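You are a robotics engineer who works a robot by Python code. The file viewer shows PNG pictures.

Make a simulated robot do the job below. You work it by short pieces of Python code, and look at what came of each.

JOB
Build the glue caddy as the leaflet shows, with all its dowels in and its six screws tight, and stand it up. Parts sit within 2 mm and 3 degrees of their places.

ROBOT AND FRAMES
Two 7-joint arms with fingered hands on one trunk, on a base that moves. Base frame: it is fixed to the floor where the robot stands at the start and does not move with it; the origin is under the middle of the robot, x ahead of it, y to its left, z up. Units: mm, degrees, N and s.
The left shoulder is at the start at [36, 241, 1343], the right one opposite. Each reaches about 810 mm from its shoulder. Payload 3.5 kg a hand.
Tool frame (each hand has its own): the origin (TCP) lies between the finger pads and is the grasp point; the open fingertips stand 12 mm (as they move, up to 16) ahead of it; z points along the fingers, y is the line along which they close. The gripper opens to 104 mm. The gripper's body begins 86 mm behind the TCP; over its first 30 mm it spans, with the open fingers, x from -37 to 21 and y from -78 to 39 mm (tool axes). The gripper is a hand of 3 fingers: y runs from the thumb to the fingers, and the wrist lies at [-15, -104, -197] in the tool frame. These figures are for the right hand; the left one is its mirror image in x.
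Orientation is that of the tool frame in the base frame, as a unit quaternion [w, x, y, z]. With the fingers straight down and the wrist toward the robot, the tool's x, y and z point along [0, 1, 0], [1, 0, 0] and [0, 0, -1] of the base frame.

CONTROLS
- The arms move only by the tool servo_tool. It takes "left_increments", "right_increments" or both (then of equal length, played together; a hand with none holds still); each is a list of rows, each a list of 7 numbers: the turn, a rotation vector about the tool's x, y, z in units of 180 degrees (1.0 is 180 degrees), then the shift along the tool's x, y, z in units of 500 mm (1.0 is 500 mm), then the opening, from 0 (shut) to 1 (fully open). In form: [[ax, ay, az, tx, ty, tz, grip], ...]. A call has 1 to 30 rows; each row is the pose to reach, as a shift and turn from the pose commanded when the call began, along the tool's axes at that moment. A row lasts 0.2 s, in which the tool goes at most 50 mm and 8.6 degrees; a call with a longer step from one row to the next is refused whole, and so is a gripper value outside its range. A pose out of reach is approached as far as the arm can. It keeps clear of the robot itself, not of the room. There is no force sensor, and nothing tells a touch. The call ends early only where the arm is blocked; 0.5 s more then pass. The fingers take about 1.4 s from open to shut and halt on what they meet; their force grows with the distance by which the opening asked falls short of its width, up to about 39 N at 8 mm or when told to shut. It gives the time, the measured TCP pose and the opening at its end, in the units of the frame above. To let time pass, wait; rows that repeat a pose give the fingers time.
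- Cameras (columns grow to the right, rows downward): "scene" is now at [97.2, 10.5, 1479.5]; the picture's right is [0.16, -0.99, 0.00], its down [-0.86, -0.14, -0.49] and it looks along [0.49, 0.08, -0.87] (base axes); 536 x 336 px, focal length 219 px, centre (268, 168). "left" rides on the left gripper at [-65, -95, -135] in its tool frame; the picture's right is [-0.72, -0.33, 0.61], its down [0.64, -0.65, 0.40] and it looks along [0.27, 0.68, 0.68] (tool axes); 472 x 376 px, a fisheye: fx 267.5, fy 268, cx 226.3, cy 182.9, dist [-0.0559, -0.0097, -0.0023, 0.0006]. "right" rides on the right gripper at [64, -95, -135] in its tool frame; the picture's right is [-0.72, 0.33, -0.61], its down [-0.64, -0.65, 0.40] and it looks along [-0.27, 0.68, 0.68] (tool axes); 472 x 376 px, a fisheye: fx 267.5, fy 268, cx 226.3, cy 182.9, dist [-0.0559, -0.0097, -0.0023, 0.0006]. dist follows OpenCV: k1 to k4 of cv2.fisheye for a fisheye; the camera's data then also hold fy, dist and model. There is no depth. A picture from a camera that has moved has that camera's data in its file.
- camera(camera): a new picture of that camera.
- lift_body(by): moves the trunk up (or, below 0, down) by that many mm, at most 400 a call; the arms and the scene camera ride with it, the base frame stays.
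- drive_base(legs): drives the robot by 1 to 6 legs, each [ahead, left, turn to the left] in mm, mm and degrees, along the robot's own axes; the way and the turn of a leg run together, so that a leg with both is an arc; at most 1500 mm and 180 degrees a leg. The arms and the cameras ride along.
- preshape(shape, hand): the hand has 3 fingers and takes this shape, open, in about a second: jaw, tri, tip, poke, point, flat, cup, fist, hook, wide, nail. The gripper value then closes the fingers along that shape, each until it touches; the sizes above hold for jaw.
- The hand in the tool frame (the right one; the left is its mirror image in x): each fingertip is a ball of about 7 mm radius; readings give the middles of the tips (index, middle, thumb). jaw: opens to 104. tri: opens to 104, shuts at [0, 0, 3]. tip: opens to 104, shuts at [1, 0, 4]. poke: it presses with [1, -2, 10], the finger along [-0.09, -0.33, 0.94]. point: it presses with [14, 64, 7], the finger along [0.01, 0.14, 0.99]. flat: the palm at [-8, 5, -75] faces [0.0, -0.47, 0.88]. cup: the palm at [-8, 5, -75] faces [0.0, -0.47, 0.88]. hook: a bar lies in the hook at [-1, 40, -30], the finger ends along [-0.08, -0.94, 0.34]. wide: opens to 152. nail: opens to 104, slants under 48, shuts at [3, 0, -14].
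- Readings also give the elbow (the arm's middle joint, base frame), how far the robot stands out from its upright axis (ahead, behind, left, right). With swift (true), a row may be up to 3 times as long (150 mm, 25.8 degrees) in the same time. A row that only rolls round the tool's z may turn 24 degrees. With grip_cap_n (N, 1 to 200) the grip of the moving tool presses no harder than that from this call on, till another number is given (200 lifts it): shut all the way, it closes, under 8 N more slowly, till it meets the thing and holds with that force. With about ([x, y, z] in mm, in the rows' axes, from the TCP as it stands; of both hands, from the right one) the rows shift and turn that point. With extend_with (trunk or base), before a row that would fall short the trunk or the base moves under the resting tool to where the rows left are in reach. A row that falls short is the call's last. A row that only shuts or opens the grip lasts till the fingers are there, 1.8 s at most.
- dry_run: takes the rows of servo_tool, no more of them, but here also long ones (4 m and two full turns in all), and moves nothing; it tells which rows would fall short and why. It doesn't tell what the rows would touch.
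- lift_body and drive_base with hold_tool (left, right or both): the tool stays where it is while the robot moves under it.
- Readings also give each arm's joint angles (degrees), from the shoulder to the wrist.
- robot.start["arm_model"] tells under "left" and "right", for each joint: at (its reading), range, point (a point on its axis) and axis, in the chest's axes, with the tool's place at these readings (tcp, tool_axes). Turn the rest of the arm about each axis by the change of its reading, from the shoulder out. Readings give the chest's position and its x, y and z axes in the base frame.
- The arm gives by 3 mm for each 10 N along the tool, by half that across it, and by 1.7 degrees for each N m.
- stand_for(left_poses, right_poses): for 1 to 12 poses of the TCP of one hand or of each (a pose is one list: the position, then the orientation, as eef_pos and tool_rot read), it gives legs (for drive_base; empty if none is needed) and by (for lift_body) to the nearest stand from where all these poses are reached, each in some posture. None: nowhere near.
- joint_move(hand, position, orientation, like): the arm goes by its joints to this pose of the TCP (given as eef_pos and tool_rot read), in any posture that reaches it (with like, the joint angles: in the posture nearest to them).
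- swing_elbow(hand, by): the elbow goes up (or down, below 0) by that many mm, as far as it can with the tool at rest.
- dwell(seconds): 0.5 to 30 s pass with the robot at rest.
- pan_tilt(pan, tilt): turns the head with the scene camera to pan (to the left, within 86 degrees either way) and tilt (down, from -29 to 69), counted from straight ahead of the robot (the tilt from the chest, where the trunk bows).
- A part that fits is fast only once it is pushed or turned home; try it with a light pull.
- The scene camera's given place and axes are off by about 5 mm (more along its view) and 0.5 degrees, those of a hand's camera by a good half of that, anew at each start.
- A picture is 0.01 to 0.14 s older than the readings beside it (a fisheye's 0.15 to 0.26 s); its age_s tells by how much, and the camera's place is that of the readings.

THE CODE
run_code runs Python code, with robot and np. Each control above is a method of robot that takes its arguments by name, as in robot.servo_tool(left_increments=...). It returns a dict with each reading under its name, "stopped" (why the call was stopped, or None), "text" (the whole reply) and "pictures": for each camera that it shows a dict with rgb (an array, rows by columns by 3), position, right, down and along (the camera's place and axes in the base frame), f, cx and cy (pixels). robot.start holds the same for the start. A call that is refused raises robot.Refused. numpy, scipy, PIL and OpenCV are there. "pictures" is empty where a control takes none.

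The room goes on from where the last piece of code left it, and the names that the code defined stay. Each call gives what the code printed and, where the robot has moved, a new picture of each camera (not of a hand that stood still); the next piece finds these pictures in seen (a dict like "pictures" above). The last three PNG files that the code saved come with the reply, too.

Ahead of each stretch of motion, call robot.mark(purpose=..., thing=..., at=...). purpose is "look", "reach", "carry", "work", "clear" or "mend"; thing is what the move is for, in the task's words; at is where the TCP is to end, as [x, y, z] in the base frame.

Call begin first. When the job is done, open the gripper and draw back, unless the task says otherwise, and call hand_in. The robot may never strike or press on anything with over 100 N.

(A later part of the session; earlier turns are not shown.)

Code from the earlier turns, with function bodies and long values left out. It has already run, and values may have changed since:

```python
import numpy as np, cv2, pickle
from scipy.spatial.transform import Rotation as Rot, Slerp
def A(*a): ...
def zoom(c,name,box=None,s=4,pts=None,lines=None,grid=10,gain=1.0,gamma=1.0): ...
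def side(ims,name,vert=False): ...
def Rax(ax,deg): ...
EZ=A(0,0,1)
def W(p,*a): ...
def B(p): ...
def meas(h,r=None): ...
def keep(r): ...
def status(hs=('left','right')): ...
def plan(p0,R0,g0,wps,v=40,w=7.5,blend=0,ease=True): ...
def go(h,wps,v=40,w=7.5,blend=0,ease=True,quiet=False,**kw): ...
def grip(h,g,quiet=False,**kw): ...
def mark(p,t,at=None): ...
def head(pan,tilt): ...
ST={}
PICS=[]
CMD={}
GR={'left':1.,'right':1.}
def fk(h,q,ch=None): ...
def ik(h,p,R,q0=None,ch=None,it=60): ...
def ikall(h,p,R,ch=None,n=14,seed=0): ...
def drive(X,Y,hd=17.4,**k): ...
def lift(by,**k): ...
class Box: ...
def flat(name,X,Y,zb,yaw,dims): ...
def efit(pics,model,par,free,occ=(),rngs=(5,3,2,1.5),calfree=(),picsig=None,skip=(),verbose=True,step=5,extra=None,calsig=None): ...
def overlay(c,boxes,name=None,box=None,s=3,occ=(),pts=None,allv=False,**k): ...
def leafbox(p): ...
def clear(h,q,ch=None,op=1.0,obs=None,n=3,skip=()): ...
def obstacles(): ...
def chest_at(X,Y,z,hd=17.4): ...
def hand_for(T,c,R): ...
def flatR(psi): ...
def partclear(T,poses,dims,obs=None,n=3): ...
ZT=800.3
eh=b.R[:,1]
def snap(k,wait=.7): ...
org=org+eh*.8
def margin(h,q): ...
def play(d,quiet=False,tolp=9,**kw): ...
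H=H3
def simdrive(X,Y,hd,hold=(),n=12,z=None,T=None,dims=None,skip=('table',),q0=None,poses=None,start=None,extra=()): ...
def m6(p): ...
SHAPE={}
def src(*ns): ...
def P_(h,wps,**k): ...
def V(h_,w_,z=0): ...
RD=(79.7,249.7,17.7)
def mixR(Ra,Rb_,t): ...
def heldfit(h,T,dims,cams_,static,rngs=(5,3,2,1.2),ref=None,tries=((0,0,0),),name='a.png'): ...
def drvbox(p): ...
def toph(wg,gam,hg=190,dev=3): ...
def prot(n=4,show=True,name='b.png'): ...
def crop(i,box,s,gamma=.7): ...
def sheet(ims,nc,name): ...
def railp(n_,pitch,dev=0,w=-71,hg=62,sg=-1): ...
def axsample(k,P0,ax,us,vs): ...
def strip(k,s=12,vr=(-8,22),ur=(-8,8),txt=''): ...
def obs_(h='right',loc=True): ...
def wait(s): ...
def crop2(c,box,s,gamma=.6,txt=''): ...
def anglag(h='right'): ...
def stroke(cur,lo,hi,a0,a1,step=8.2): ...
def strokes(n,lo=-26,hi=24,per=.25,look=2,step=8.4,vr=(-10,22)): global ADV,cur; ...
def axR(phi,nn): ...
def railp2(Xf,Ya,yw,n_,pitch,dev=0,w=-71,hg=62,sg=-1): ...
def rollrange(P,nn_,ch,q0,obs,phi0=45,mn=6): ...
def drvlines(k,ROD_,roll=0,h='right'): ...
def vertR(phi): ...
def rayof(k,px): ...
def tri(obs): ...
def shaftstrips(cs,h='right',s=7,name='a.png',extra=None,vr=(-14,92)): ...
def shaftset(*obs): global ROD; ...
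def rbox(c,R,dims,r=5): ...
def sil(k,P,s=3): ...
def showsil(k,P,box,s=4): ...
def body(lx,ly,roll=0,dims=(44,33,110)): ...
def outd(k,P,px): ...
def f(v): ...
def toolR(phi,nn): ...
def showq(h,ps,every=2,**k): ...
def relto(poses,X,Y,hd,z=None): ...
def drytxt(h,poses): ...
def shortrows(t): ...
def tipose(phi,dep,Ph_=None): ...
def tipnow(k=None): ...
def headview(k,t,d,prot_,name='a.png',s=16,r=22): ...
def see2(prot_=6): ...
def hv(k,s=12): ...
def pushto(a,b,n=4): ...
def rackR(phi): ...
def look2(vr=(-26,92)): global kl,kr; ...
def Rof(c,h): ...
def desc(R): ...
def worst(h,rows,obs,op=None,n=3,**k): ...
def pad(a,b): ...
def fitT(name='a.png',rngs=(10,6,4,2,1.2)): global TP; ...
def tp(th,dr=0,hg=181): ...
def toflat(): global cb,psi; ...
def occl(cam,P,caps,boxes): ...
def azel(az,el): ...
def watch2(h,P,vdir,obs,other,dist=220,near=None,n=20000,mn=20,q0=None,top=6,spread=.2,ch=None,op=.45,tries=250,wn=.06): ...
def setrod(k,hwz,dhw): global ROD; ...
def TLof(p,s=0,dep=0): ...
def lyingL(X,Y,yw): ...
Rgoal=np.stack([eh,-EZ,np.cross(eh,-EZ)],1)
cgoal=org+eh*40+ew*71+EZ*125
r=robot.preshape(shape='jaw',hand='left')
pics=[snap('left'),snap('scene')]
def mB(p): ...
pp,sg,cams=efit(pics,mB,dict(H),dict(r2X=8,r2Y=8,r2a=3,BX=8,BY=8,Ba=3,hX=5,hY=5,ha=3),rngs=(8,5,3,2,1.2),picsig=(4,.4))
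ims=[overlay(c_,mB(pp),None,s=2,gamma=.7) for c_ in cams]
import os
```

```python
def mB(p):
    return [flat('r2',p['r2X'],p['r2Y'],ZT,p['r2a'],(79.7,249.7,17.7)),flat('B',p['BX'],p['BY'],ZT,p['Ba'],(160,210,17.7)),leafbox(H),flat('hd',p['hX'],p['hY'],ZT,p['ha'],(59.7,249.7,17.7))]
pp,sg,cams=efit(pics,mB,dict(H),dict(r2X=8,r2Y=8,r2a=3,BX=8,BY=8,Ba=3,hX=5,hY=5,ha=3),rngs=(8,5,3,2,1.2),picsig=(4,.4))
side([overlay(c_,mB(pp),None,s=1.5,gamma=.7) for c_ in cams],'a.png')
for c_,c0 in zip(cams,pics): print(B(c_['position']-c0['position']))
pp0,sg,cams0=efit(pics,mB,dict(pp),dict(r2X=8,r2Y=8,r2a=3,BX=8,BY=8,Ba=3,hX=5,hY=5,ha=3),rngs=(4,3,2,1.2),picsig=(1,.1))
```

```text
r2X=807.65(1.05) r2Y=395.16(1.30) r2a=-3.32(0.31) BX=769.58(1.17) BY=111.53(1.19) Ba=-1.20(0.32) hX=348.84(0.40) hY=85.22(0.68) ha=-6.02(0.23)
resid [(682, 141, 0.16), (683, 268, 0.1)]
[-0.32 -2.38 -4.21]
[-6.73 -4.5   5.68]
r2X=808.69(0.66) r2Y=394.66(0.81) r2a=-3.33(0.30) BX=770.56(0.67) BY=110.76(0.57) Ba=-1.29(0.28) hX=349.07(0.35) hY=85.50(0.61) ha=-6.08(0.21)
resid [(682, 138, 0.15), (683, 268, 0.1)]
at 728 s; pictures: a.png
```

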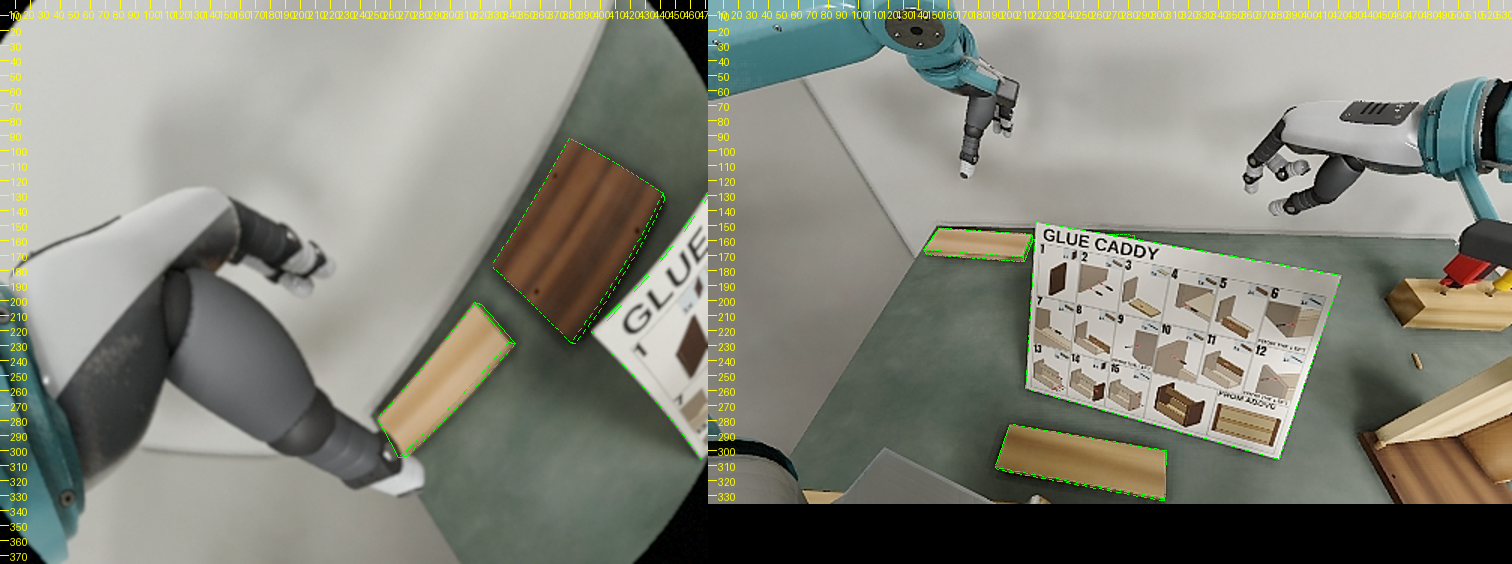

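```python
H['BX'],H['BY'],H['Ba']=771.5,111.2,-1.2
TL=TLof(20,-1,2.8); c2,R2=lyingL(809,395,-3.3); ppk,Rpk=hand_for(TL,c2,R2)
print(B(ppk),desc(Rpk) if 'desc' in globals() else '')
p0,R0=CMD['left']; print(desc(R0))
GR['left']=1.0
wps=[(W(760,370,1060),mixR(R0,Rpk,.6),1.),(ppk+EZ*55,Rpk,1.)]
ps=P_('left',wps,blend=60)
showq('left',ps)
print(worst('left',ps,obstacles()))
print(drytxt('left',ps)[:600])
ps2=plan(ppk+EZ*55,Rpk,1.,[(ppk,Rpk,1.)])
print(worst('left',ps+ps2,obstacles(),n=5))
```

```text
[808.94 394.   811.95] y az -3 el 0 | z az 87 tilt 20
y az -8 el 1 | z az 79 tilt 16
0 [ 663.  241. 1150.] [123.  64. -98. 117.  67. -92.  53.] 0.0 23 [ 436.  465. 1291.]
2 [ 700.  291. 1116.] [ 119.   69. -101.  111.   62.  -84.   46.] 0.0 31 [ 424.  483. 1270.]
4 [ 737.  339. 1080.] [ 114.   71. -103.  102.   59.  -75.   40.] 0.0 40 [ 418.  490. 1256.]
6 [ 765.  370. 1030.] [ 109.   70. -106.   93.   56.  -65.   39.] 0.0 41 [ 424.  486. 1243.]
8 [784. 382. 964.] [ 101.   67. -109.   85.   53.  -56.   42.] 0.0 38 [ 440.  472. 1226.]
10 [802. 390. 896.] [  92.   60. -112.   74.   50.  -46.   47.] 0.0 35 [ 460.  447. 1201.]
12 [809. 394. 867.] [  88.   57. -112.   67.   50.  -42.   48.] 0.2 35 [ 469.  433. 1187.]
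(np.float64(0.2), 23, [(19, 'fing', 'wallB'), (73, 'thumb', 'table'), (79, 'fing', 'table')])
every row is in reach
(np.float64(0.2), 23, [(18, 'thumb', 'table'), (19, 'fing', 'wallB'), (24, 'fing', 'table'), (61, 'palm', 'table'), (81, 'palm', 'wallB')])
at 730 s; pictures: scene
```

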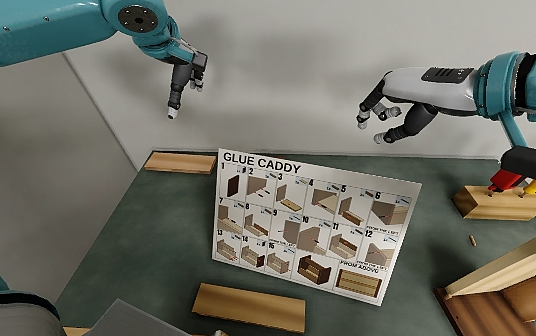

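```python
mark('reach','left rail',ppk)
r=play({'left':ps})
pics=[snap('left')]
pp0,sg,cams0=efit(pics,lambda p:mB(p)[:2],dict(pp),dict(r2X=8,r2Y=8,r2a=3,BX=8,BY=8,Ba=3),rngs=(8,5,3,2,1.2),picsig=(1,.1))
side([overlay(c_,mB(pp0)[:2],None,s=2,gamma=.7) for c_ in cams0],'a.png')
```

```text
left bench [810.11 392.72 866.8 ] off [ 1.17 -1.29 -0.15] ang [-0.14  0.04 -0.16] open 97.5 q [87.9, 57.2, -111.2, 67.7, 49.8, -42.0, 47.4] elbow [ 468.  434. 1184.]
t 733.1 robot bench [89.79 47.1 ] head 0.2 chest z 1225.6 stopped None
r2X=810.27(1.04) r2Y=396.91(1.04) r2a=-3.31(0.13) BX=771.86(1.33) BY=112.03(1.08) Ba=-1.24(0.33)
resid [(684, 140, 0.1)]
at 734 s; pictures: scene, left, a.png
```

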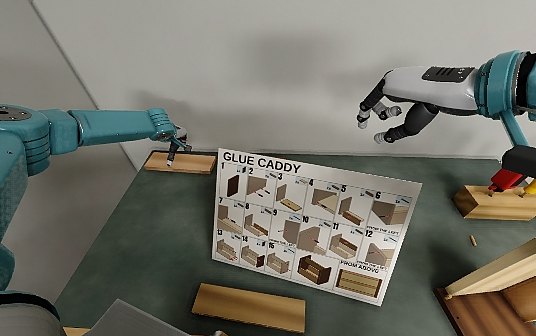

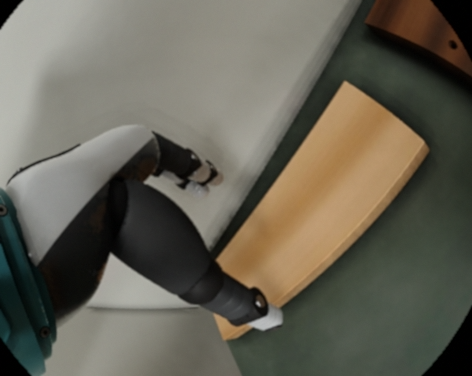

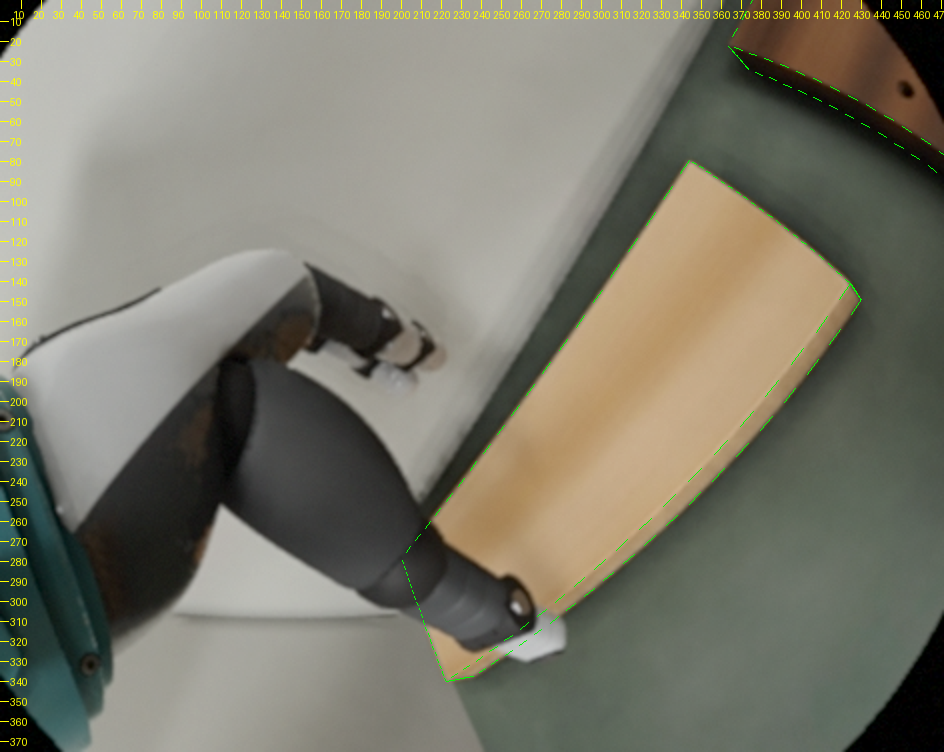

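```python
c2,R2=lyingL(810.2,396.7,-3.3); ppk,Rpk=hand_for(TL,c2,R2)
mark('reach','left rail',ppk)
go('left',[(ppk,Rpk,1.)],v=25)
print(ST['r']['left_fingertips'])
p_,R_=meas('left'); print([B(p_+R_@A(t)).round(1) for t in ST['r']['left_fingertips']])
grip('left',0.,grip_cap_n=200)
p_,R_=meas('left'); print([B(p_+R_@A(t)).round(1) for t in ST['r']['left_fingertips']])
```

```text
left bench [810.49 395.95 813.9 ] off [0.35 0.25 1.95] ang [-0.14  0.04 -0.16] open 97.5 q [79.7, 51.7, -110.2, 57.6, 48.1, -35.1, 50.1] elbow [ 476.  413. 1153.]
t 735.2 robot bench [89.79 47.1 ] head 0.2 chest z 1225.6 stopped None
[[-6.4, 56.8, 3.1], [11.3, 59.0, 4.3], [-0.2, -59.0, 1.5]]
[array([866.9, 387.6, 808.8]), array([870.1, 404.5, 813.7]), array([751.6, 399.8, 812.5])]
left bench [810.63 395.38 812.4 ] off [ 0.49 -0.32  0.45] ang [-0.26 -0.15 -0.36] open 78.7 q [79.7, 51.8, -110.2, 57.8, 47.8, -35.1, 50.4] elbow [ 476.  413. 1153.]
t 736.7 robot bench [89.89 47.07] head 0.2 chest z 1225.6 stopped None
[array([855.7, 388.5, 806.8]), array([857.6, 404.4, 812.3]), array([765.4, 399.4, 808.8])]
at 737 s; pictures: scene, left
```

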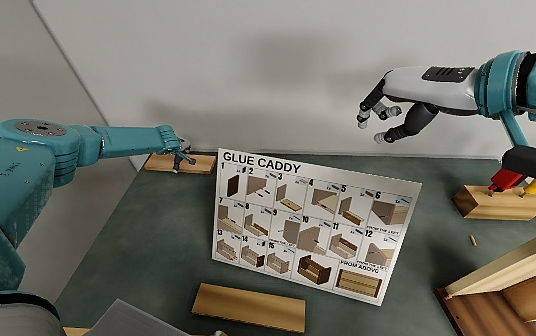

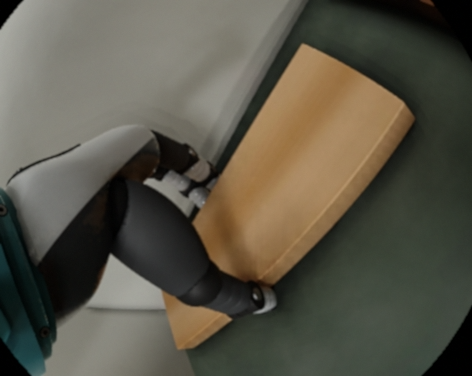

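```python
mark('carry','left rail',V(40,71,125))
lift(110)
bx,TLm,cams=heldfit('left',TL,RD,('left','scene'),[leafbox(H),mB(pp0)[1]])
print(B(bx.c))
```

```text
left bench [809.73 395.87 919.8 ] off [0. 0. 0.] ang [0. 0. 0.] open 72.6 q [53.5, 43.6, -57.2, 46.2, 33.0, -43.8, 24.0] elbow [ 439.  393. 1200.]
right bench [ 531.6  -119.12 1283.  ] off [0. 0. 0.] ang [0. 0. 0.] open 18.4 q [73.5, 32.7, -46.2, 113.0, 72.9, -69.2, 3.3] elbow [ 258. -406. 1269.]
t 738.5 robot bench [89.89 47.07] head 0.2 chest z 1336.7 stopped None
score [  0.8 418. ]
hand in part [ 0.44 -0.41 -5.26] rot [ 0.46 -1.55 -0.39] open 72.6
[810.07 396.31 914.53]
at 739 s; pictures: scene, right, left, a.png
```

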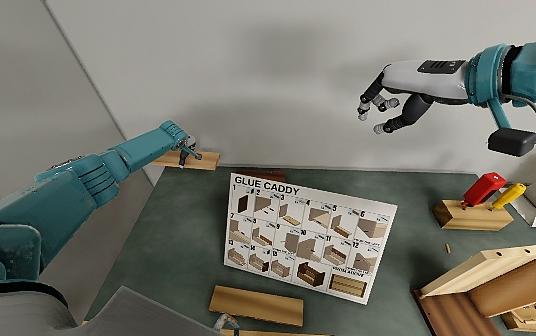

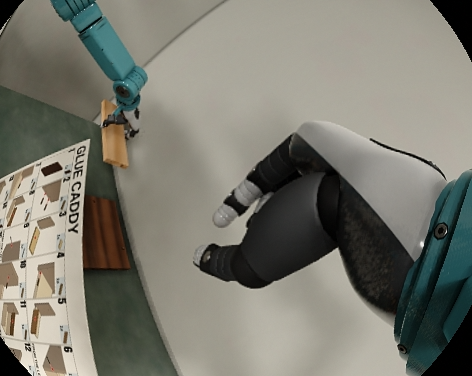

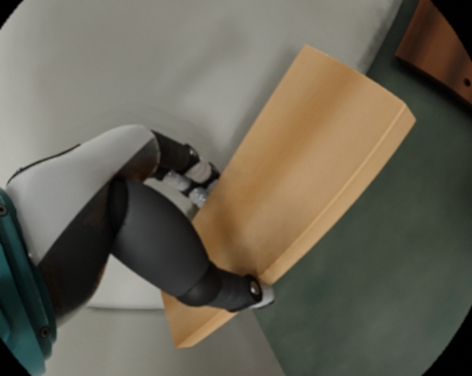

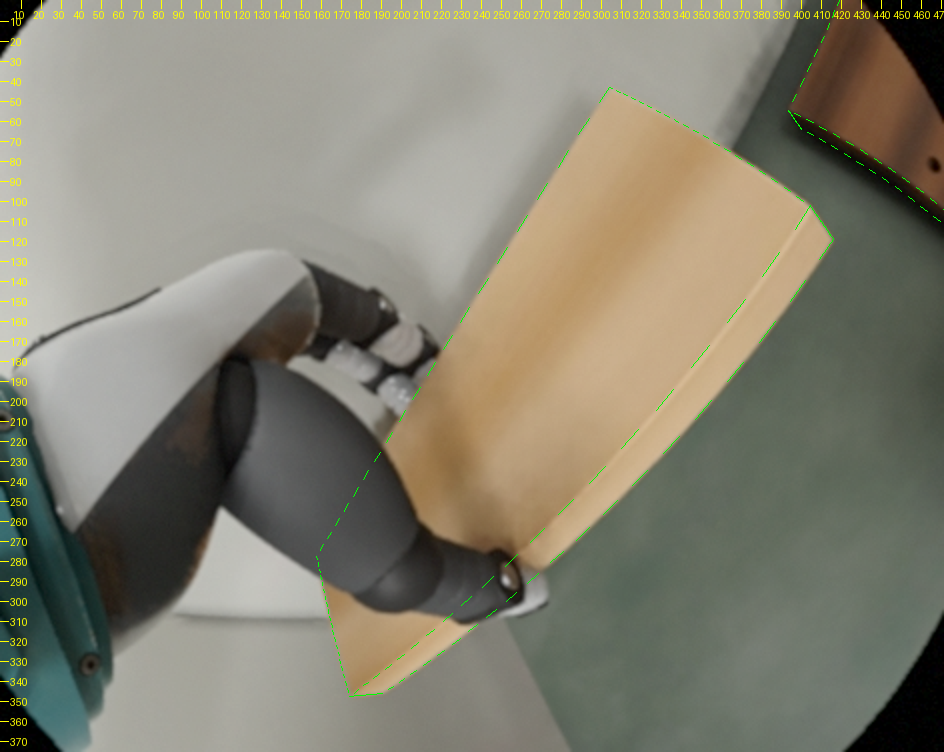

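```python
p_,R_=meas('left'); print(ST['r']['left_fingertips']); print([(bx.R.T@(p_+R_@A(t)-bx.c)).round(1) for t in ST['r']['left_fingertips']])
c=snap('left'); zoom(c,'a.png',box=(140,130,300,330),s=5)
c=snap('right'); zoom(c,'b.png',box=(85,85,165,175),s=9)
```

```text
[[-6.2, 44.4, 4.3], [9.4, 44.6, 3.7], [0.6, -43.5, 2.8]]
[array([-44.1,  -4.5,  -0.3]), array([-44.1,  10. ,  -6.1]), array([43.9,  0.8, -1.7])]
at 739 s; pictures: a.png, b.png
```

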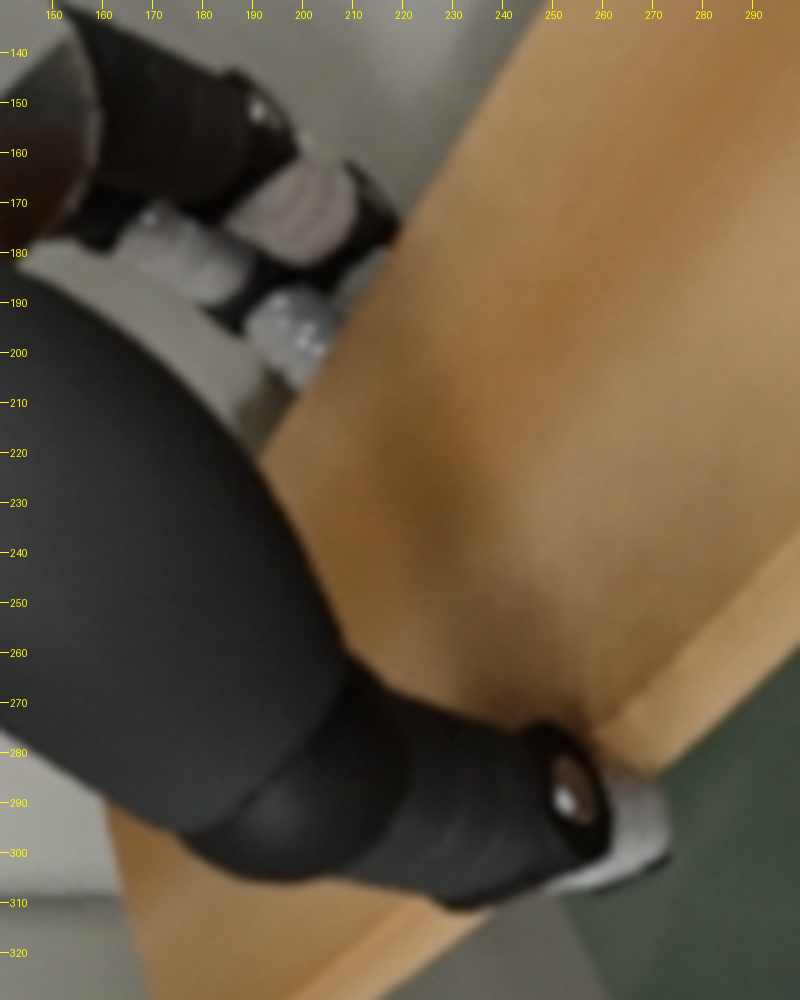

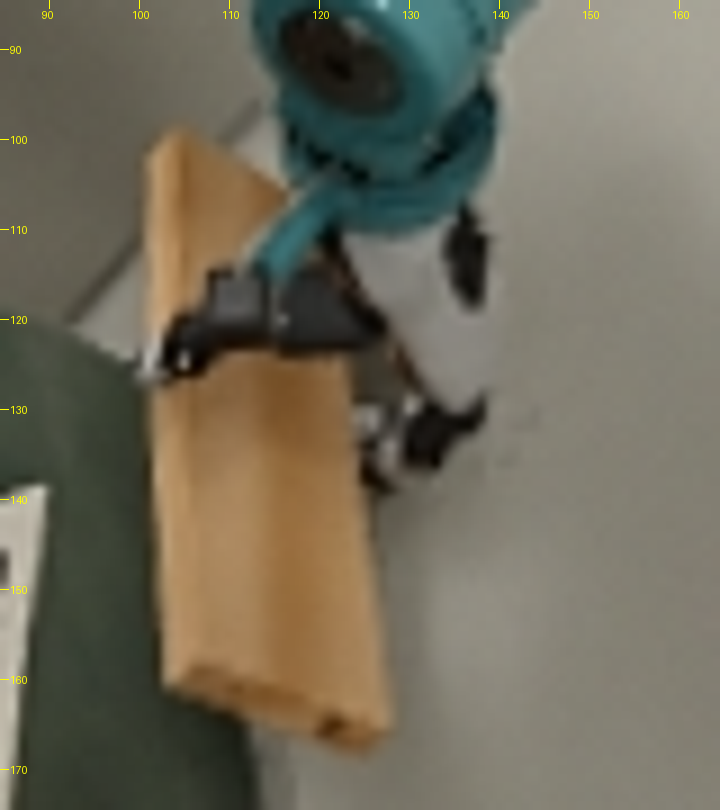

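```python
wait(2)
bx,TLm2,cams=heldfit('left',TLm,RD,('left','scene'),[leafbox(H),mB(pp0)[1]],name=None)
print(ST['r']['left_fingertips'])
RgL=np.stack([eh,-EZ,np.cross(eh,-EZ)],1); print(np.abs(RgL-Rgoal).max(),B(cgoal),B(V(40,71,125)+org))
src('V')
Rv=Rax(EZ,-10)@RgL
for (X,Y,Z) in [(430,280,1000),(420,260,1000)]:
    pc,Rc=hand_for(TLm2,W(X,Y,Z),Rv)
    p0,R0=CMD['left']
    wps=[(W(700,400,985),mixR(R0,Rc,.3),0.),(W(520,360,1005),mixR(R0,Rc,.85),0.),(pc,Rc,0.)]
    psC=P_('left',wps,blend=80,v=35,w=6)
    rr=showq('left',psC,every=3)
    print(worst('left',psC,obstacles()),partclear(TLm2,psC,RD),len(psC))
    print(simdrive(-72,-421,17,T={'left':TLm2},dims=RD,q0={'left':rr[-1][0]},extra=m6(H)))
```

```text
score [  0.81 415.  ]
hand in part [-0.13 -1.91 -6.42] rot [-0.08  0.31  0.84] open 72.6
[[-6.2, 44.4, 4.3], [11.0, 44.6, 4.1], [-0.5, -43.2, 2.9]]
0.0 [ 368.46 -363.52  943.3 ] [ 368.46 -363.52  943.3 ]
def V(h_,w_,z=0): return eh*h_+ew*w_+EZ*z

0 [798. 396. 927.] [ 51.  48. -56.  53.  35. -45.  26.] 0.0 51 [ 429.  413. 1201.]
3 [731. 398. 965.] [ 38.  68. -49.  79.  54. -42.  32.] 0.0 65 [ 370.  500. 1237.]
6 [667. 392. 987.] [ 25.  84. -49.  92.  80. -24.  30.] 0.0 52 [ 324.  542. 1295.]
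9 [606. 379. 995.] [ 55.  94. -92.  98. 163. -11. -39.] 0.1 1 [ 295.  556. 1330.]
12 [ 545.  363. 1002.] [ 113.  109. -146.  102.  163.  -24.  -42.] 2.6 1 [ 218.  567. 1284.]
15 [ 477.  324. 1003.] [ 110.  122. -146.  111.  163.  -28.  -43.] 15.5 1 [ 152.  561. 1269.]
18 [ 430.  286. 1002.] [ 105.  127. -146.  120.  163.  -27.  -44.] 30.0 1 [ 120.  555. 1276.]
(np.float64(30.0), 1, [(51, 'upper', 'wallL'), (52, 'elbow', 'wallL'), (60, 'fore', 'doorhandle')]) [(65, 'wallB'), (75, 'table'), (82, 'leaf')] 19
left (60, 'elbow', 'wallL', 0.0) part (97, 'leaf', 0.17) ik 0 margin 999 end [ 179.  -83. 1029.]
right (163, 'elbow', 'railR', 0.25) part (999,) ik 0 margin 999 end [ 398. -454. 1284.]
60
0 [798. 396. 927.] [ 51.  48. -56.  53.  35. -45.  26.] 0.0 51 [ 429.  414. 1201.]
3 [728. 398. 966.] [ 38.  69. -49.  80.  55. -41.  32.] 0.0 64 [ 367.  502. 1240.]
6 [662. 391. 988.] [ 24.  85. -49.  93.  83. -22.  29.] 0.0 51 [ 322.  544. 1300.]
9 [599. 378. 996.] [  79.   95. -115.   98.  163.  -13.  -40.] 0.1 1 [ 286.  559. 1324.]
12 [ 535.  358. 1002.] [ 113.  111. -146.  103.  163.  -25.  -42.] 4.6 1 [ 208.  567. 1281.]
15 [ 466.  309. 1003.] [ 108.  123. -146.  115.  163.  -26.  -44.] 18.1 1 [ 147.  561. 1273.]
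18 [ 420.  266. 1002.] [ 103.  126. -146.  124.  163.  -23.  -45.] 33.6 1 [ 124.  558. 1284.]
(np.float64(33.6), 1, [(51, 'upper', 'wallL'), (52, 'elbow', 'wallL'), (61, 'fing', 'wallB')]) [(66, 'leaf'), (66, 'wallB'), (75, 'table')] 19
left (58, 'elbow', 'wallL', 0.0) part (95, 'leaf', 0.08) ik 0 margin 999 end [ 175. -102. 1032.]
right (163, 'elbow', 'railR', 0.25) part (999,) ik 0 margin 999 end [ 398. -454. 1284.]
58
at 741 s; pictures: scene
```

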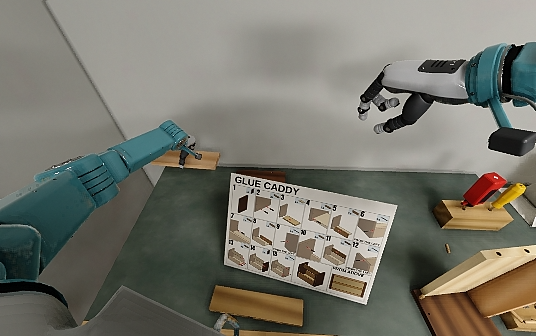

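```python
print(type(PICS),len(PICS))
L=[c_ for c_ in (PICS if isinstance(PICS,list) else PICS.values()) if c_['name']=='left'][-4:]
import cv2
new=snap('left')
def gshift(a,b,box):
    x0,y0,x1,y1=box; ga=cv2.cvtColor(a['rgb'][y0:y1,x0:x1],cv2.COLOR_RGB2GRAY).astype(np.float32); gb=cv2.cvtColor(b['rgb'][y0:y1,x0:x1],cv2.COLOR_RGB2GRAY).astype(np.float32)
    Wm=np.eye(2,3,dtype=np.float32); cc,Wm=cv2.findTransformECC(ga,gb,Wm,cv2.MOTION_TRANSLATION); return Wm[:,2].round(2),round(cc,3)
for c_ in L: print(c_.get('t'),gshift(c_,new,(285,30,345,80)),gshift(c_,new,(385,85,425,135)),gshift(c_,new,(160,320,210,360)))
chG=chest_at(-72,-421,1337,17)
pG,RG=hand_for(TLm2,cgoal,RgL)
for q in ikall('left',pG,RG,chG): print(np.round(q,0),round(margin('left',q)),B(fk('left',q,chG)[2][3]).round())
print(robot.start['arm_model']['left'].keys() if hasattr(robot.start['arm_model']['left'],'keys') else '')
```

```text
<class 'list'> 691
733.1 (array([ 7.37, 25.64], dtype=float32), 0.758) (array([ -5.51, -25.98], dtype=float32), 0.967) (array([-26.64,   9.44], dtype=float32), 0.633)
738.5 (array([-2.11,  0.33], dtype=float32), 0.954) (array([-1.63, -2.14], dtype=float32), 0.998) (array([0.92, 0.98], dtype=float32), 0.997)
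738.5 (array([-1.62, -0.56], dtype=float32), 0.995) (array([-1.64, -2.12], dtype=float32), 0.998) (array([0.9 , 0.96], dtype=float32), 0.997)
740.5 (array([-0.97,  0.93], dtype=float32), 0.848) (array([-0.  ,  0.01], dtype=float32), 1.0) (array([ 0.  , -0.01], dtype=float32), 1.0)
Traceback (most recent call last):
  File "code403", line 11, in <module>
    for q in ikall('left',pG,RG,chG): print(np.round(q,0),round(margin('left',q)),B(fk('left',q,chG)[2][3]).round())
                                            ~~~~~~~~^^^^^
ValueError: setting an array element with a sequence. The requested array has an inhomogeneous shape after 1 dimensions. The detected shape was (2,) + inhomogeneous part.
at 741 s; pictures: none, as the robot has not moved
```

```python
wait(1.5); n2=snap('left'); print(n2['t'],gshift(new,n2,(385,85,425,135)),gshift(new,n2,(160,320,210,360)),ST['r']['left_fingertips'],ST['r']['left_opening'])
res=ikall('left',pG,RG,chG); print(res[:1])
```

```text
742.0 (array([0.01, 0.02], dtype=float32), 1.0) (array([ 0.12, -0.1 ], dtype=float32), 0.993) [[-6.2, 44.4, 4.3], [11.0, 44.6, 4.1], [-0.5, -43.2, 2.9]] 72.6
[(np.float64(48.79830818634596), array([ 24.28,  42.23, -65.93,  95.2 , 101.35,  11.38,  18.69]))]
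at 742 s; pictures: scene
```

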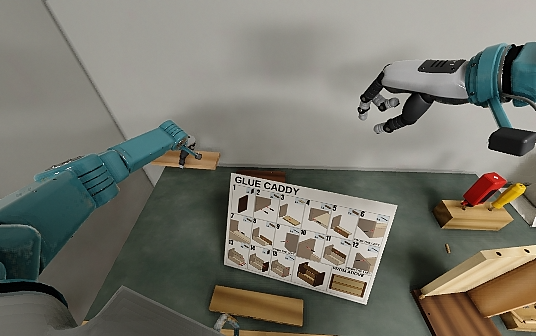

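```python
for m,q in ikall('left',pG,RG,chG,n=40): print(round(m),np.round(q,0),B(fk('left',q,chG)[2][3]).round())
am=robot.start['arm_model']['left']; print([j['range'] for j in am['joints']] if 'joints' in am else am)
print(desc(RG))
```

```text
49 [ 24.  42. -66.  95. 101.  11.  19.] [  64.    2. 1116.]
49 [ 11.  35. -46.  95.  50.  -2.  59.] [  23.  -23. 1084.]
49 [ 13.  36. -48.  95.   2.  -1. 108.] [  28.  -19. 1088.]
49 [ 32.  44. -77.  95. 102.  17.  23.] [  85.    8. 1133.]
49 [ 11.  35. -46.  95.  51.  -2.  58.] [  23.  -23. 1084.]
49 [ 13.  36. -48.  95.  10.  -1. 100.] [  27.  -20. 1087.]
49 [ 16.  39. -54.  95. 112.   4.   2.] [  40.  -11. 1097.]
42 [  11.   35.  -45.   95. -122.    3. -129.] [  21.  -25. 1083.]
41 [ 15.  38. -51.  95. 123.   3. -11.] [  35.  -14. 1093.]
35 [ -3.  12. -13.  95.  74. -30.   9.] [ -37. -124. 1038.]
22 [ -4.  -1.   0.  95.  68. -44.   2.] [ -45. -187. 1033.]
17 [   6.   30.  -36.   95. -103.    9. -155.] [   3.  -43. 1069.]
14 [  12.   36.  -47.   95. -150.    2. -100.] [  25.  -21. 1086.]
11 [  72.   34. -136.   95.  -64.  -51. -137.] [ 201.  -28. 1225.]
9 [ -3. -14.  14.  95.  61. -56.  -6.] [ -37. -248. 1041.]
8 [ -3. -15.  14.  95.  61. -57.  -6.] [ -36. -250. 1041.]
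8 [ -2. -15.  14.  95.  61. -57.  -7.] [ -36. -251. 1041.]
7 [ -2. -16.  15.  95.  61. -58.  -7.] [ -35. -255. 1042.]
5 [ -2. -18.  18.  95.  59. -60.  -9.] [ -31. -265. 1045.]
3 [ 15.  38. -51.  95. -56.  -2. 169.] [  34.  -14. 1093.]
3 [ -1. -20.  20.  95.  58. -62. -10.] [ -28. -273. 1048.]
2 [ -0. -21.  21.  95.  57. -63. -11.] [ -26. -279. 1050.]
2 [ -0. -21.  22.  95.  57. -63. -11.] [ -25. -281. 1050.]
2 [ -0. -21.  22.  95.  57. -63. -11.] [ -25. -281. 1050.]
1 [ -0. -22.  22.  95.  57. -64. -11.] [ -25. -282. 1051.]
1 [ -0. -22.  22.  95.  57. -64. -11.] [ -24. -282. 1051.]
1 [  0. -22.  22.  95.  57. -64. -11.] [ -24. -282. 1051.]
1 [ 15.  38. -51.  95. -59.  -3. 171.] [  35.  -14. 1093.]
1 [  0. -22.  23.  95.  57. -64. -11.] [ -24. -283. 1051.]
1 [ 13.  37. -49.  95. 163.   1. -52.] [  29.  -18. 1089.]
1 [  0. -22.  23.  95.  57. -64. -11.] [ -24. -283. 1051.]
1 [  -3.   11.  -12.   95. -106.   31. -171.] [ -38. -127. 1038.]
1 [  18.   39.  -56.   95.  -74.   -5. -171.] [  44.   -8. 1101.]
1 [  -3.   12.  -12.   95. -106.   31. -171.] [ -37. -126. 1038.]
1 [  12.   36.  -47.   95. -163.    1.  -87.] [  27.  -20. 1087.]
1 [  -3.   11.  -12.   95. -106.   31. -171.] [ -38. -127. 1038.]
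{'at': [35.97, 14.81, -26.09, 124.94, 12.83, -114.53, 32.96], 'range': [[-66.0, 170.0], [-23.0, 147.0], [-147.0, 147.0], [2.0, 144.0], [-164.0, 164.0], [-115.0, 115.0], [-172.0, 172.0]], 'point': [[20.0, 173.5, 0.0], [20.0, 240.5, 0.0], [71.4, 263.7, -70.8], [214.0, 305.4, -223.5], [269.4, 260.3, -162.9], [330.9, 166.6, -10.4], [365.9, 166.6, -52.8]], 'axis': [[0.0, -1.0, 0.0], [0.8094, 0.0, 0.5873], [-0.5678, -0.2557, 0.7825], [-0.2211, -0.8682, -0.4442], [-0.3249, 0.495, -0.8059], [-0.4197, -0.839, -0.3462], [-0.6362, -0.0001, 0.7716]], 'slides': [False, False, False, False, False, False, False], 'tcp': [443.9, 151.6, -202.8], 'tool_axes': [[0.0, 1.0, 0.0001], [0.999, 0.0, 0.0437], [0.0437, 0.0001, -0.999]]}
y az 9 el 0 | z az -80 tilt 70
at 742 s; pictures: none, as the robot has not moved
```

```python
for yw,(X,Y,Z) in [(25,(450,300,985)),(40,(450,300,985)),(15,(470,280,985))]:
    Rv=Rax(EZ,yw)@RgL
    pc,Rc=hand_for(TLm2,W(X,Y,Z),Rv)
    p0,R0=CMD['left']
    wps=[(W(700,400,965),mixR(R0,Rc,.3),0.),(W(540,360,990),mixR(R0,Rc,.8),0.),(pc,Rc,0.)]
    psC=P_('left',wps,blend=80,v=35,w=6)
    rr=showq('left',psC,every=4)
    print(worst('left',psC,obstacles()),partclear(TLm2,psC,RD),len(psC),shortrows(drytxt('left',psC)))
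    print(simdrive(-72,-421,17,T={'left':TLm2},dims=RD,q0={'left':rr[-1][0]},extra=m6(H)))
```

```text
0 [799. 396. 924.] [ 51.  47. -56.  53.  33. -45.  28.] 0.0 51 [ 429.  412. 1199.]
4 [716. 397. 957.] [ 29.  71. -47.  88.  37. -38.  58.] 0.0 56 [ 349.  514. 1240.]
8 [639. 385. 974.] [ -2.  90. -37. 106.  -6. -22. 132.] 0.1 38 [ 310.  550. 1316.]
12 [564. 364. 985.] [ 101.  106. -146.  118.  -42.  -24.  171.] 5.8 1 [ 229.  569. 1303.]
16 [469. 319. 988.] [ 114.  146. -146.  125.  -53.   10.  171.] 45.9 1 [  47.  507. 1227.]
18 [447. 305. 987.] [ 109.  146. -146.  129.  -49.    8.  171.] 52.9 1 [  40.  510. 1245.]
(np.float64(52.9), 1, [(48, 'upper', 'wallL'), (51, 'elbow', 'wallL'), (58, 'fore', 'wallL')]) [(58, 'table'), (66, 'wallB'), (94, 'leaf')] 19 ok
left (95, 'fore', 'doorhandle', 0.0) part (119, 'leaf', 0.25) ik 0 margin 999 end [ 188.  -38. 1028.]
right (164, 'elbow', 'railR', 0.17) part (999,) ik 0 margin 999 end [ 398. -454. 1285.]
95
0 [799. 396. 924.] [ 51.  47. -56.  53.  33. -45.  29.] 0.0 51 [ 428.  412. 1199.]
4 [716. 398. 957.] [ 27.  71. -46.  90.  28. -40.  68.] 0.0 54 [ 346.  514. 1236.]
8 [639. 385. 974.] [ -4.  88. -36. 110. -10. -34. 137.] 0.0 34 [ 309.  550. 1306.]
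12 [564. 365. 985.] [  95.  100. -146.  124.  -35.  -44.  171.] 7.7 1 [ 255.  566. 1311.]
16 [468. 318. 988.] [  93.  121. -146.  140.  -35.  -36.  171.] 46.5 1 [ 143.  566. 1311.]
18 [445. 304. 987.] [  93.  128. -146.  142.  -35.  -29.  171.] 58.9 1 [ 107.  556. 1311.]
(np.float64(58.9), 1, [(47, 'upper', 'wallL'), (50, 'elbow', 'wallL'), (57, 'fore', 'wallL')]) [(58, 'table'), (67, 'wallB'), (85, 'leaf')] 19 ok
left (59, 'elbow', 'wallL', 0.0) part (135, 'leaf', 0.25) ik 0 margin 999 end [ 198.  -41. 1037.]
right (164, 'elbow', 'railR', 0.17) part (999,) ik 0 margin 999 end [ 398. -454. 1285.]
59
0 [799. 396. 924.] [ 51.  47. -56.  53.  34. -45.  28.] 0.0 51 [ 429.  413. 1200.]
4 [710. 397. 958.] [ 29.  73. -47.  87.  43. -35.  53.] 0.0 57 [ 347.  518. 1246.]
8 [630. 382. 976.] [  3.  92. -44. 104. -16. -14. 144.] 0.1 28 [ 310.  551. 1326.]
12 [550. 356. 987.] [ 106.  112. -146.  117.  -46.   -9.  171.] 10.3 1 [ 201.  569. 1291.]
16 [473. 292. 987.] [ 105.  129. -146.  130.  -44.   -1.  171.] 46.5 1 [ 111.  552. 1276.]
17 [468. 286. 987.] [  63.   82. -146.  119.   99.   72.   43.] 3.2 1 [ 326.  540. 1286.]
(np.float64(46.5), 1, [(49, 'upper', 'wallL'), (51, 'elbow', 'wallL'), (59, 'fore', 'wallL')]) [(59, 'table'), (66, 'wallB'), (75, 'leaf')] 18 ok
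left (73, 'elbow', 'wallL', 0.0) part (44, 'leaf', 0.25) ik 0 margin 999 end [218. -85. 987.]
right (164, 'elbow', 'railR', 0.17) part (999,) ik 0 margin 999 end [ 398. -454. 1285.]
44
at 742 s; pictures: scene
```

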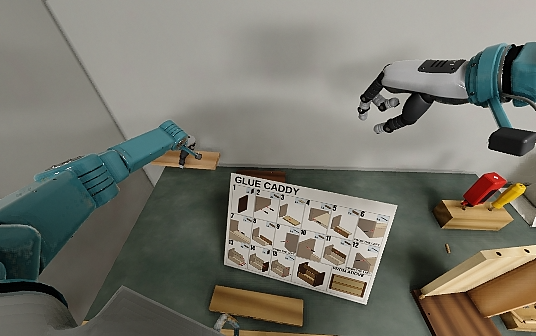

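```python
def ikc(h,p,R,q,ch=None,it=6,gain=.5):
    # IK with a null-space pull toward mid-range
    rg=A(robot.start['arm_model'][h]['range']); mid=rg.mean(1); hw=(rg[:,1]-rg[:,0])/2
    q,ep,ea=ik(h,p,R,q,ch)
    for _ in range(it):
        J=np.zeros((6,7)); p0,R0=fk(h,q,ch)[:2]
        for i in range(7):
            d=q.copy(); d[i]+=.1; p1,R1=fk(h,d,ch)[:2]; J[:3,i]=(p1-p0)/.1/5; J[3:,i]=np.degrees(Rot.from_matrix(R1@R0.T).as_rotvec())/.1
        n=np.linalg.svd(J)[2][-1]; cost=lambda q:(((q-mid)/hw)**4).sum()
        best=min([(cost(q+n*s),s) for s in (-3,-1,0,1,3)])[1]
        if best==0: break
        q,ep,ea=ik(h,p,R,q+n*best,ch)
    return q,ep,ea
def ikpath2(h,ps,q0=None,ch=None):
    q=A(ST['r'][h+'_joint angles']) if q0 is None else A(q0); out=[]
    for p_ in ps:
        q,ep,ea=ikc(h,p_[0],p_[1],q,ch); out.append((q,ep,ea))
    return out
for yw,(X,Y,Z) in [(0,(450,290,985)),(15,(450,290,985))]:
    Rv=Rax(EZ,yw)@RgL
    pc,Rc=hand_for(TLm2,W(X,Y,Z),Rv); p0,R0=CMD['left']
    wps=[(W(700,395,965),mixR(R0,Rc,.3),0.),(W(540,345,985),mixR(R0,Rc,.8),0.),(pc,Rc,0.)]
    psC=P_('left',wps,blend=80,v=35,w=6)
    rr=ikpath2('left',psC)
    for r_,p_ in list(zip(rr,psC))[::2]+[(rr[-1],psC[-1])]: print(B(p_[0]).round(),r_[0].round(),round(r_[1],1),B(fk('left',r_[0])[2][3]).round(),clear('left',r_[0],None,.8,obstacles(),n=1))
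    print(partclear(TLm2,psC,RD),shortrows(drytxt('left',psC)))
    simdrive(-72,-421,17,T={'left':TLm2},dims=RD,q0={'left':rr[-1][0]},extra=m6(H))
```

```text
[799. 396. 924.] [ 46.  44. -42.  53.  29. -48.  20.] 0.0 [ 423.  404. 1182.] [(36, 'fing', 'wallB')]
[754. 395. 943.] [ 36.  58. -41.  72.  41. -47.  30.] 0.0 [ 382.  469. 1200.] [(81, 'fing', 'wallB')]
[710. 392. 958.] [ 25.  70. -38.  85.  52. -38.  39.] 0.1 [ 346.  513. 1232.] [(105, 'upper', 'wallL')]
[669. 385. 968.] [ 17.  81. -42.  93.  60. -22.  49.] 0.0 [ 323.  540. 1279.] [(78, 'upper', 'wallL')]
[630. 373. 974.] [ 14.  90. -51.  99.  50.  -5.  72.] 0.1 [ 311.  550. 1316.] [(68, 'elbow', 'wallL')]
[590. 361. 979.] [ 12.  94. -60. 103.  79.  13.  52.] 0.1 [ 304.  553. 1336.] [(63, 'elbow', 'wallL')]
[548. 345. 983.] [  8.  96. -66. 106.  77.  30.  58.] 0.0 [ 301.  554. 1341.] [(61, 'elbow', 'wallL')]
[500. 323. 986.] [  3.  94. -71. 109.  77.  45.  60.] 0.0 [ 299.  555. 1330.] [(60, 'elbow', 'wallL')]
[456. 300. 987.] [ -3.  90. -74. 111.  76.  57.  59.] 0.0 [ 295.  555. 1308.] [(60, 'elbow', 'wallL')]
[449. 296. 987.] [ -3.  89. -74. 111.  75.  58.  59.] 0.1 [ 294.  555. 1303.] [(61, 'elbow', 'wallL')]
[(57, 'table'), (66, 'wallB'), (92, 'leaf')] ok
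left (61, 'elbow', 'wallL', 0.0) part (54, 'leaf', 0.17) ik 0 margin 999 end [200. -78. 987.]
right (164, 'elbow', 'railR', 0.17) part (999,) ik 0 margin 999 end [ 398. -454. 1285.]
[799. 396. 924.] [ 45.  44. -42.  53.  28. -48.  21.] 0.0 [ 422.  405. 1182.] [(36, 'fing', 'wallB')]
[754. 395. 943.] [ 34.  58. -40.  74.  37. -47.  35.] 0.0 [ 379.  470. 1197.] [(82, 'fing', 'wallB')]
[710. 392. 958.] [ 22.  70. -37.  88.  43. -39.  50.] 0.1 [ 341.  515. 1230.] [(103, 'upper', 'wallL')]
[669. 385. 968.] [ 10.  81. -37.  98.  37. -24.  75.] 0.2 [ 317.  542. 1277.] [(76, 'upper', 'wallL')]
[630. 373. 974.] [ 10.  91. -51. 105. -11. -15. 137.] 0.1 [ 310.  551. 1319.] [(67, 'elbow', 'wallL')]
[590. 361. 979.] [ 103.   98. -146.  110.  -44.  -15.  171.] 0.5 [ 268.  563. 1307.] [(55, 'upper', 'wallL')]
[548. 345. 983.] [ 103.  109. -146.  119.  -44.  -14.  171.] 11.2 [ 214.  569. 1298.] [(49, 'upper', 'wallL')]
[499. 323. 986.] [ 105.  123. -146.  125.  -46.   -6.  171.] 27.9 [ 144.  562. 1282.] [(55, 'elbow', 'wallL')]
[455. 300. 987.] [ 116.  146. -146.  124.  -54.   19.  171.] 44.4 [  51.  506. 1219.] [(84, 'fore', 'doorhandle')]
[448. 296. 987.] [ 114.  146. -146.  125.  -53.   18.  171.] 46.3 [  49.  507. 1225.] [(86, 'fore', 'doorhandle')]
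[(56, 'table'), (66, 'wallB'), (91, 'leaf')] ok
left (86, 'fore', 'doorhandle', 0.0) part (104, 'leaf', 0.25) ik 0 margin 999 end [ 192.  -52. 1023.]
right (164, 'elbow', 'railR', 0.17) part (999,) ik 0 margin 999 end [ 398. -454. 1285.]
at 742 s; pictures: scene
```

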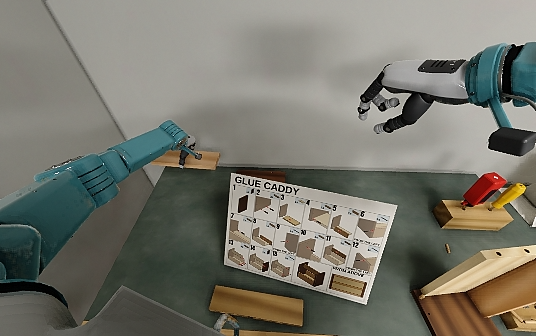

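```python
p0,R0=CMD['left']; RvG=Rax(EZ,-17)@RgL
pcG,RcG=hand_for(TLm2,W(430,330,975),RvG)
Rc=mixR(R0,RcG,.25); pc=W(430,330,975)
psC=P_('left',[(W(700,395,960),mixR(R0,Rc,.3),0.),(pc,Rc,0.)],blend=80,v=38,w=6)
rr=ikpath2('left',psC)
for r_,p_ in list(zip(rr,psC))[::2]+[(rr[-1],psC[-1])]: print(B(p_[0]).round(),r_[0].round(),round(r_[1],1),B(fk('left',r_[0])[2][3]).round(),clear('left',r_[0],None,.8,obstacles(),n=1))
print(partclear(TLm2,psC,RD),shortrows(drytxt('left',psC)))
simdrive(-72,-421,17,T={'left':TLm2},dims=RD,q0={'left':rr[-1][0]},extra=m6(H))
pe,Re=fk('left',rr[-1][0],chG)[:2]
pPre,RPre=hand_for(TLm2,cgoal+V(0,30,45),RgL)
psD=plan(pe,Re,0.,[(W(290,-200,1000),mixR(Re,RPre,.7),0.),(pPre,RPre,0.)],blend=60,v=35,w=6)
r2=ikpath2('left',psD,rr[-1][0],chG)
for r_,p_ in list(zip(r2,psD))[::2]+[(r2[-1],psD[-1])]: print(B(p_[0]).round(),r_[0].round(),round(r_[1],1),B(fk('left',r_[0],chG)[2][3]).round(),clear('left',r_[0],chG,.8,obstacles()+m6(H),n=1))
print(partclear(TLm2,psD,RD,obstacles()+m6(H)))
```

```text
[793. 396. 926.] [ 45.  45. -43.  56.  27. -50.  22.] 0.0 [ 420.  409. 1182.] [(41, 'fing', 'wallB')]
[728. 393. 947.] [ 35.  61. -45.  83.  32. -55.  37.] 0.1 [ 375.  479. 1207.] [(107, 'fing', 'wallB')]
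[661. 384. 960.] [ 24.  73. -44. 102.  33. -54.  51.] 0.0 [ 340.  522. 1246.] [(96, 'upper', 'wallL')]
[594. 369. 966.] [ 15.  85. -45. 117.  27. -50.  69.] 0.1 [ 318.  545. 1295.] [(73, 'upper', 'wallL')]
[526. 353. 970.] [ 16.  94. -57. 130.  15. -48.  89.] 0.1 [ 305.  553. 1338.] [(64, 'elbow', 'wallL')]
[459. 337. 973.] [ 17. 100. -69. 141.  -1. -49. 106.] 0.1 [ 293.  556. 1363.] [(60, 'elbow', 'wallL')]
[430. 330. 975.] [ 26. 101. -84. 143.  -9. -47. 110.] 7.8 [ 281.  559. 1365.] [(56, 'elbow', 'wallL')]
[430. 330. 975.] [ 26. 101. -84. 143.  -9. -47. 110.] 7.8 [ 281.  559. 1365.] [(56, 'elbow', 'wallL')]
[(53, 'leaf'), (70, 'wallB'), (106, 'leafback')] ('12, 13 ', 'joint 4 at its end (1 is at the shoulder)')
left (56, 'elbow', 'wallL', 0.0) part (94, 'leaf', 0.0) ik 0 margin 999 end [175. -47. 969.]
right (164, 'elbow', 'railR', 0.17) part (999,) ik 0 margin 999 end [ 398. -454. 1285.]
[177. -59. 972.] [ 18. 101. -75. 142.  -9. -44. 114.] 0.0 [ -36.  121. 1368.] [(193, 'fing', 'table')]
[207. -97. 979.] [ 21.  98. -73. 139.  -8. -35. 119.] 0.0 [ -32.  122. 1353.] [(192, 'fing', 'table')]
[ 237. -134.  987.] [ 17.  93. -66. 135. -11. -27. 128.] 0.1 [ -21.  122. 1331.] [(170, 'fing', 'leaf')]
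[ 267. -172.  994.] [ -1.  85. -44. 130. -14. -19. 134.] 0.0 [ -17.  118. 1291.] [(141, 'fing', 'leaf')]
[ 299. -217.  997.] [ -5.  70. -33. 123.  11. -13. 107.] 0.2 [ -27.   97. 1215.] [(106, 'fing', 'leaf')]
[ 332. -273.  994.] [  1.  53. -33. 115.  35. -12.  78.] 0.0 [ -18.   51. 1142.] [(66, 'fing', 'leaf')]
[ 359. -320.  991.] [  6.  42. -36. 107.  51. -10.  60.] 0.0 [   0.    8. 1102.] [(53, 'fing', 'leaf')]
[ 363. -327.  990.] [  7.  41. -38. 105.  52.  -9.  60.] 0.0 [   6.    3. 1099.] [(54, 'fing', 'leaf')]
[(30, 'bottom'), (39, 'leaf'), (46, 'side')]
at 742 s; pictures: scene
```

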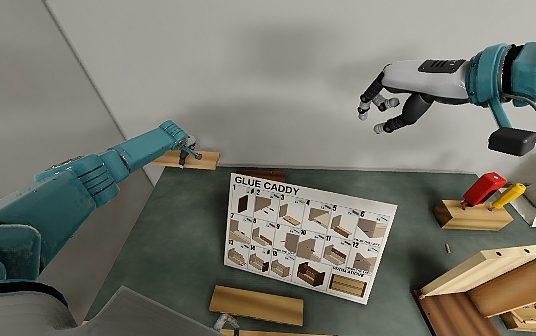

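```python
p0,R0=CMD['left']
for pc,fr in [(W(525,395,915),.1)]:
    Rc=mixR(R0,RcG,fr)
    psC=P_('left',[(pc,Rc,0.)],v=38,w=6)
    rr=ikpath2('left',psC)
    for r_,p_ in list(zip(rr,psC))[::3]+[(rr[-1],psC[-1])]: print(B(p_[0]).round(),r_[0].round(),round(r_[1],1),B(fk('left',r_[0])[2][3]).round(),clear('left',r_[0],None,.8,obstacles(),n=1))
    print(partclear(TLm2,psC,RD),shortrows(drytxt('left',psC)))
    simdrive(-72,-421,17,T={'left':TLm2},dims=RD,q0={'left':rr[-1][0]},extra=m6(H),n=24)
    pe,Re=fk('left',rr[-1][0],chG)[:2]
    psD=plan(pe,Re,0.,[(W(300,-170,985),mixR(Re,RPre,.55),0.),(pPre,RPre,0.)],blend=60,v=35,w=6)
    r2=ikpath2('left',psD,rr[-1][0],chG)
    for r_,p_ in list(zip(r2,psD))[::2]+[(r2[-1],psD[-1])]: print(B(p_[0]).round(),r_[0].round(),round(r_[1],1),B(fk('left',r_[0],chG)[2][3]).round(),clear('left',r_[0],chG,.8,obstacles()+m6(H),n=1))
    print(partclear(TLm2,psD,RD,obstacles()+m6(H)))
```

```text
[793. 396. 920.] [ 45.  44. -43.  55.  26. -49.  22.] 0.0 [ 420.  406. 1179.] [(42, 'fing', 'wallB')]
[690. 396. 918.] [ 26.  63. -43.  89.  25. -54.  45.] 0.0 [ 354.  492. 1201.] [(108, 'cam', 'leaf')]
[588. 395. 916.] [ 11.  79. -47. 111.  17. -51.  71.] 0.1 [ 316.  539. 1263.] [(79, 'upper', 'wallL')]
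[525. 395. 915.] [  8.  88. -56. 122.   5. -51.  89.] 0.0 [ 308.  550. 1303.] [(67, 'elbow', 'wallL')]
[525. 395. 915.] [  8.  88. -56. 122.   5. -51.  89.] 0.0 [ 308.  550. 1303.] [(67, 'elbow', 'wallL')]
[(71, 'wallB'), (80, 'table'), (87, 'leaf')] ok
left (67, 'elbow', 'wallL', 0.0) part (25, 'leaf', 0.21) ik 0 margin 999 end [244.  38. 915.]
right (163, 'elbow', 'railR', 0.21) part (999,) ik 0 margin 999 end [ 398. -454. 1285.]
[241.  23. 920.] [  8.  88. -56. 123.   6. -49.  90.] 0.0 [ -15.  120. 1305.] [(132, 'fing', 'table')]
[257. -30. 937.] [  9.  88. -53. 126.  10. -43.  93.] 0.0 [ -14.  120. 1306.] [(145, 'fing', 'leaf')]
[273. -82. 955.] [  8.  86. -49. 128.  13. -38.  96.] 0.0 [ -12.  119. 1297.] [(133, 'fing', 'leaf')]
[ 289. -134.  972.] [  3.  81. -40. 128.  17. -33.  97.] 0.2 [ -12.  114. 1272.] [(119, 'fing', 'leaf')]
[ 306. -184.  983.] [ -6.  68. -25. 126.  27. -31.  83.] 0.0 [ -29.   94. 1209.] [(101, 'fing', 'leaf')]
[ 326. -234.  987.] [ -5.  55. -24. 121.  36. -27.  72.] 0.1 [ -32.   60. 1152.] [(76, 'fing', 'leaf')]
[ 345. -282.  989.] [  0.  46. -28. 114.  44. -20.  64.] 0.0 [ -20.   27. 1116.] [(53, 'fing', 'leaf')]
[ 361. -321.  990.] [  6.  41. -36. 107.  51. -10.  60.] 0.0 [   1.    6. 1100.] [(52, 'fing', 'leaf')]
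[ 363. -327.  990.] [  7.  41. -38. 105.  52.  -9.  60.] 0.0 [   6.    3. 1099.] [(54, 'fing', 'leaf')]
[(26, 'leaf'), (30, 'bottom'), (46, 'side')]
at 742 s; pictures: scene
```

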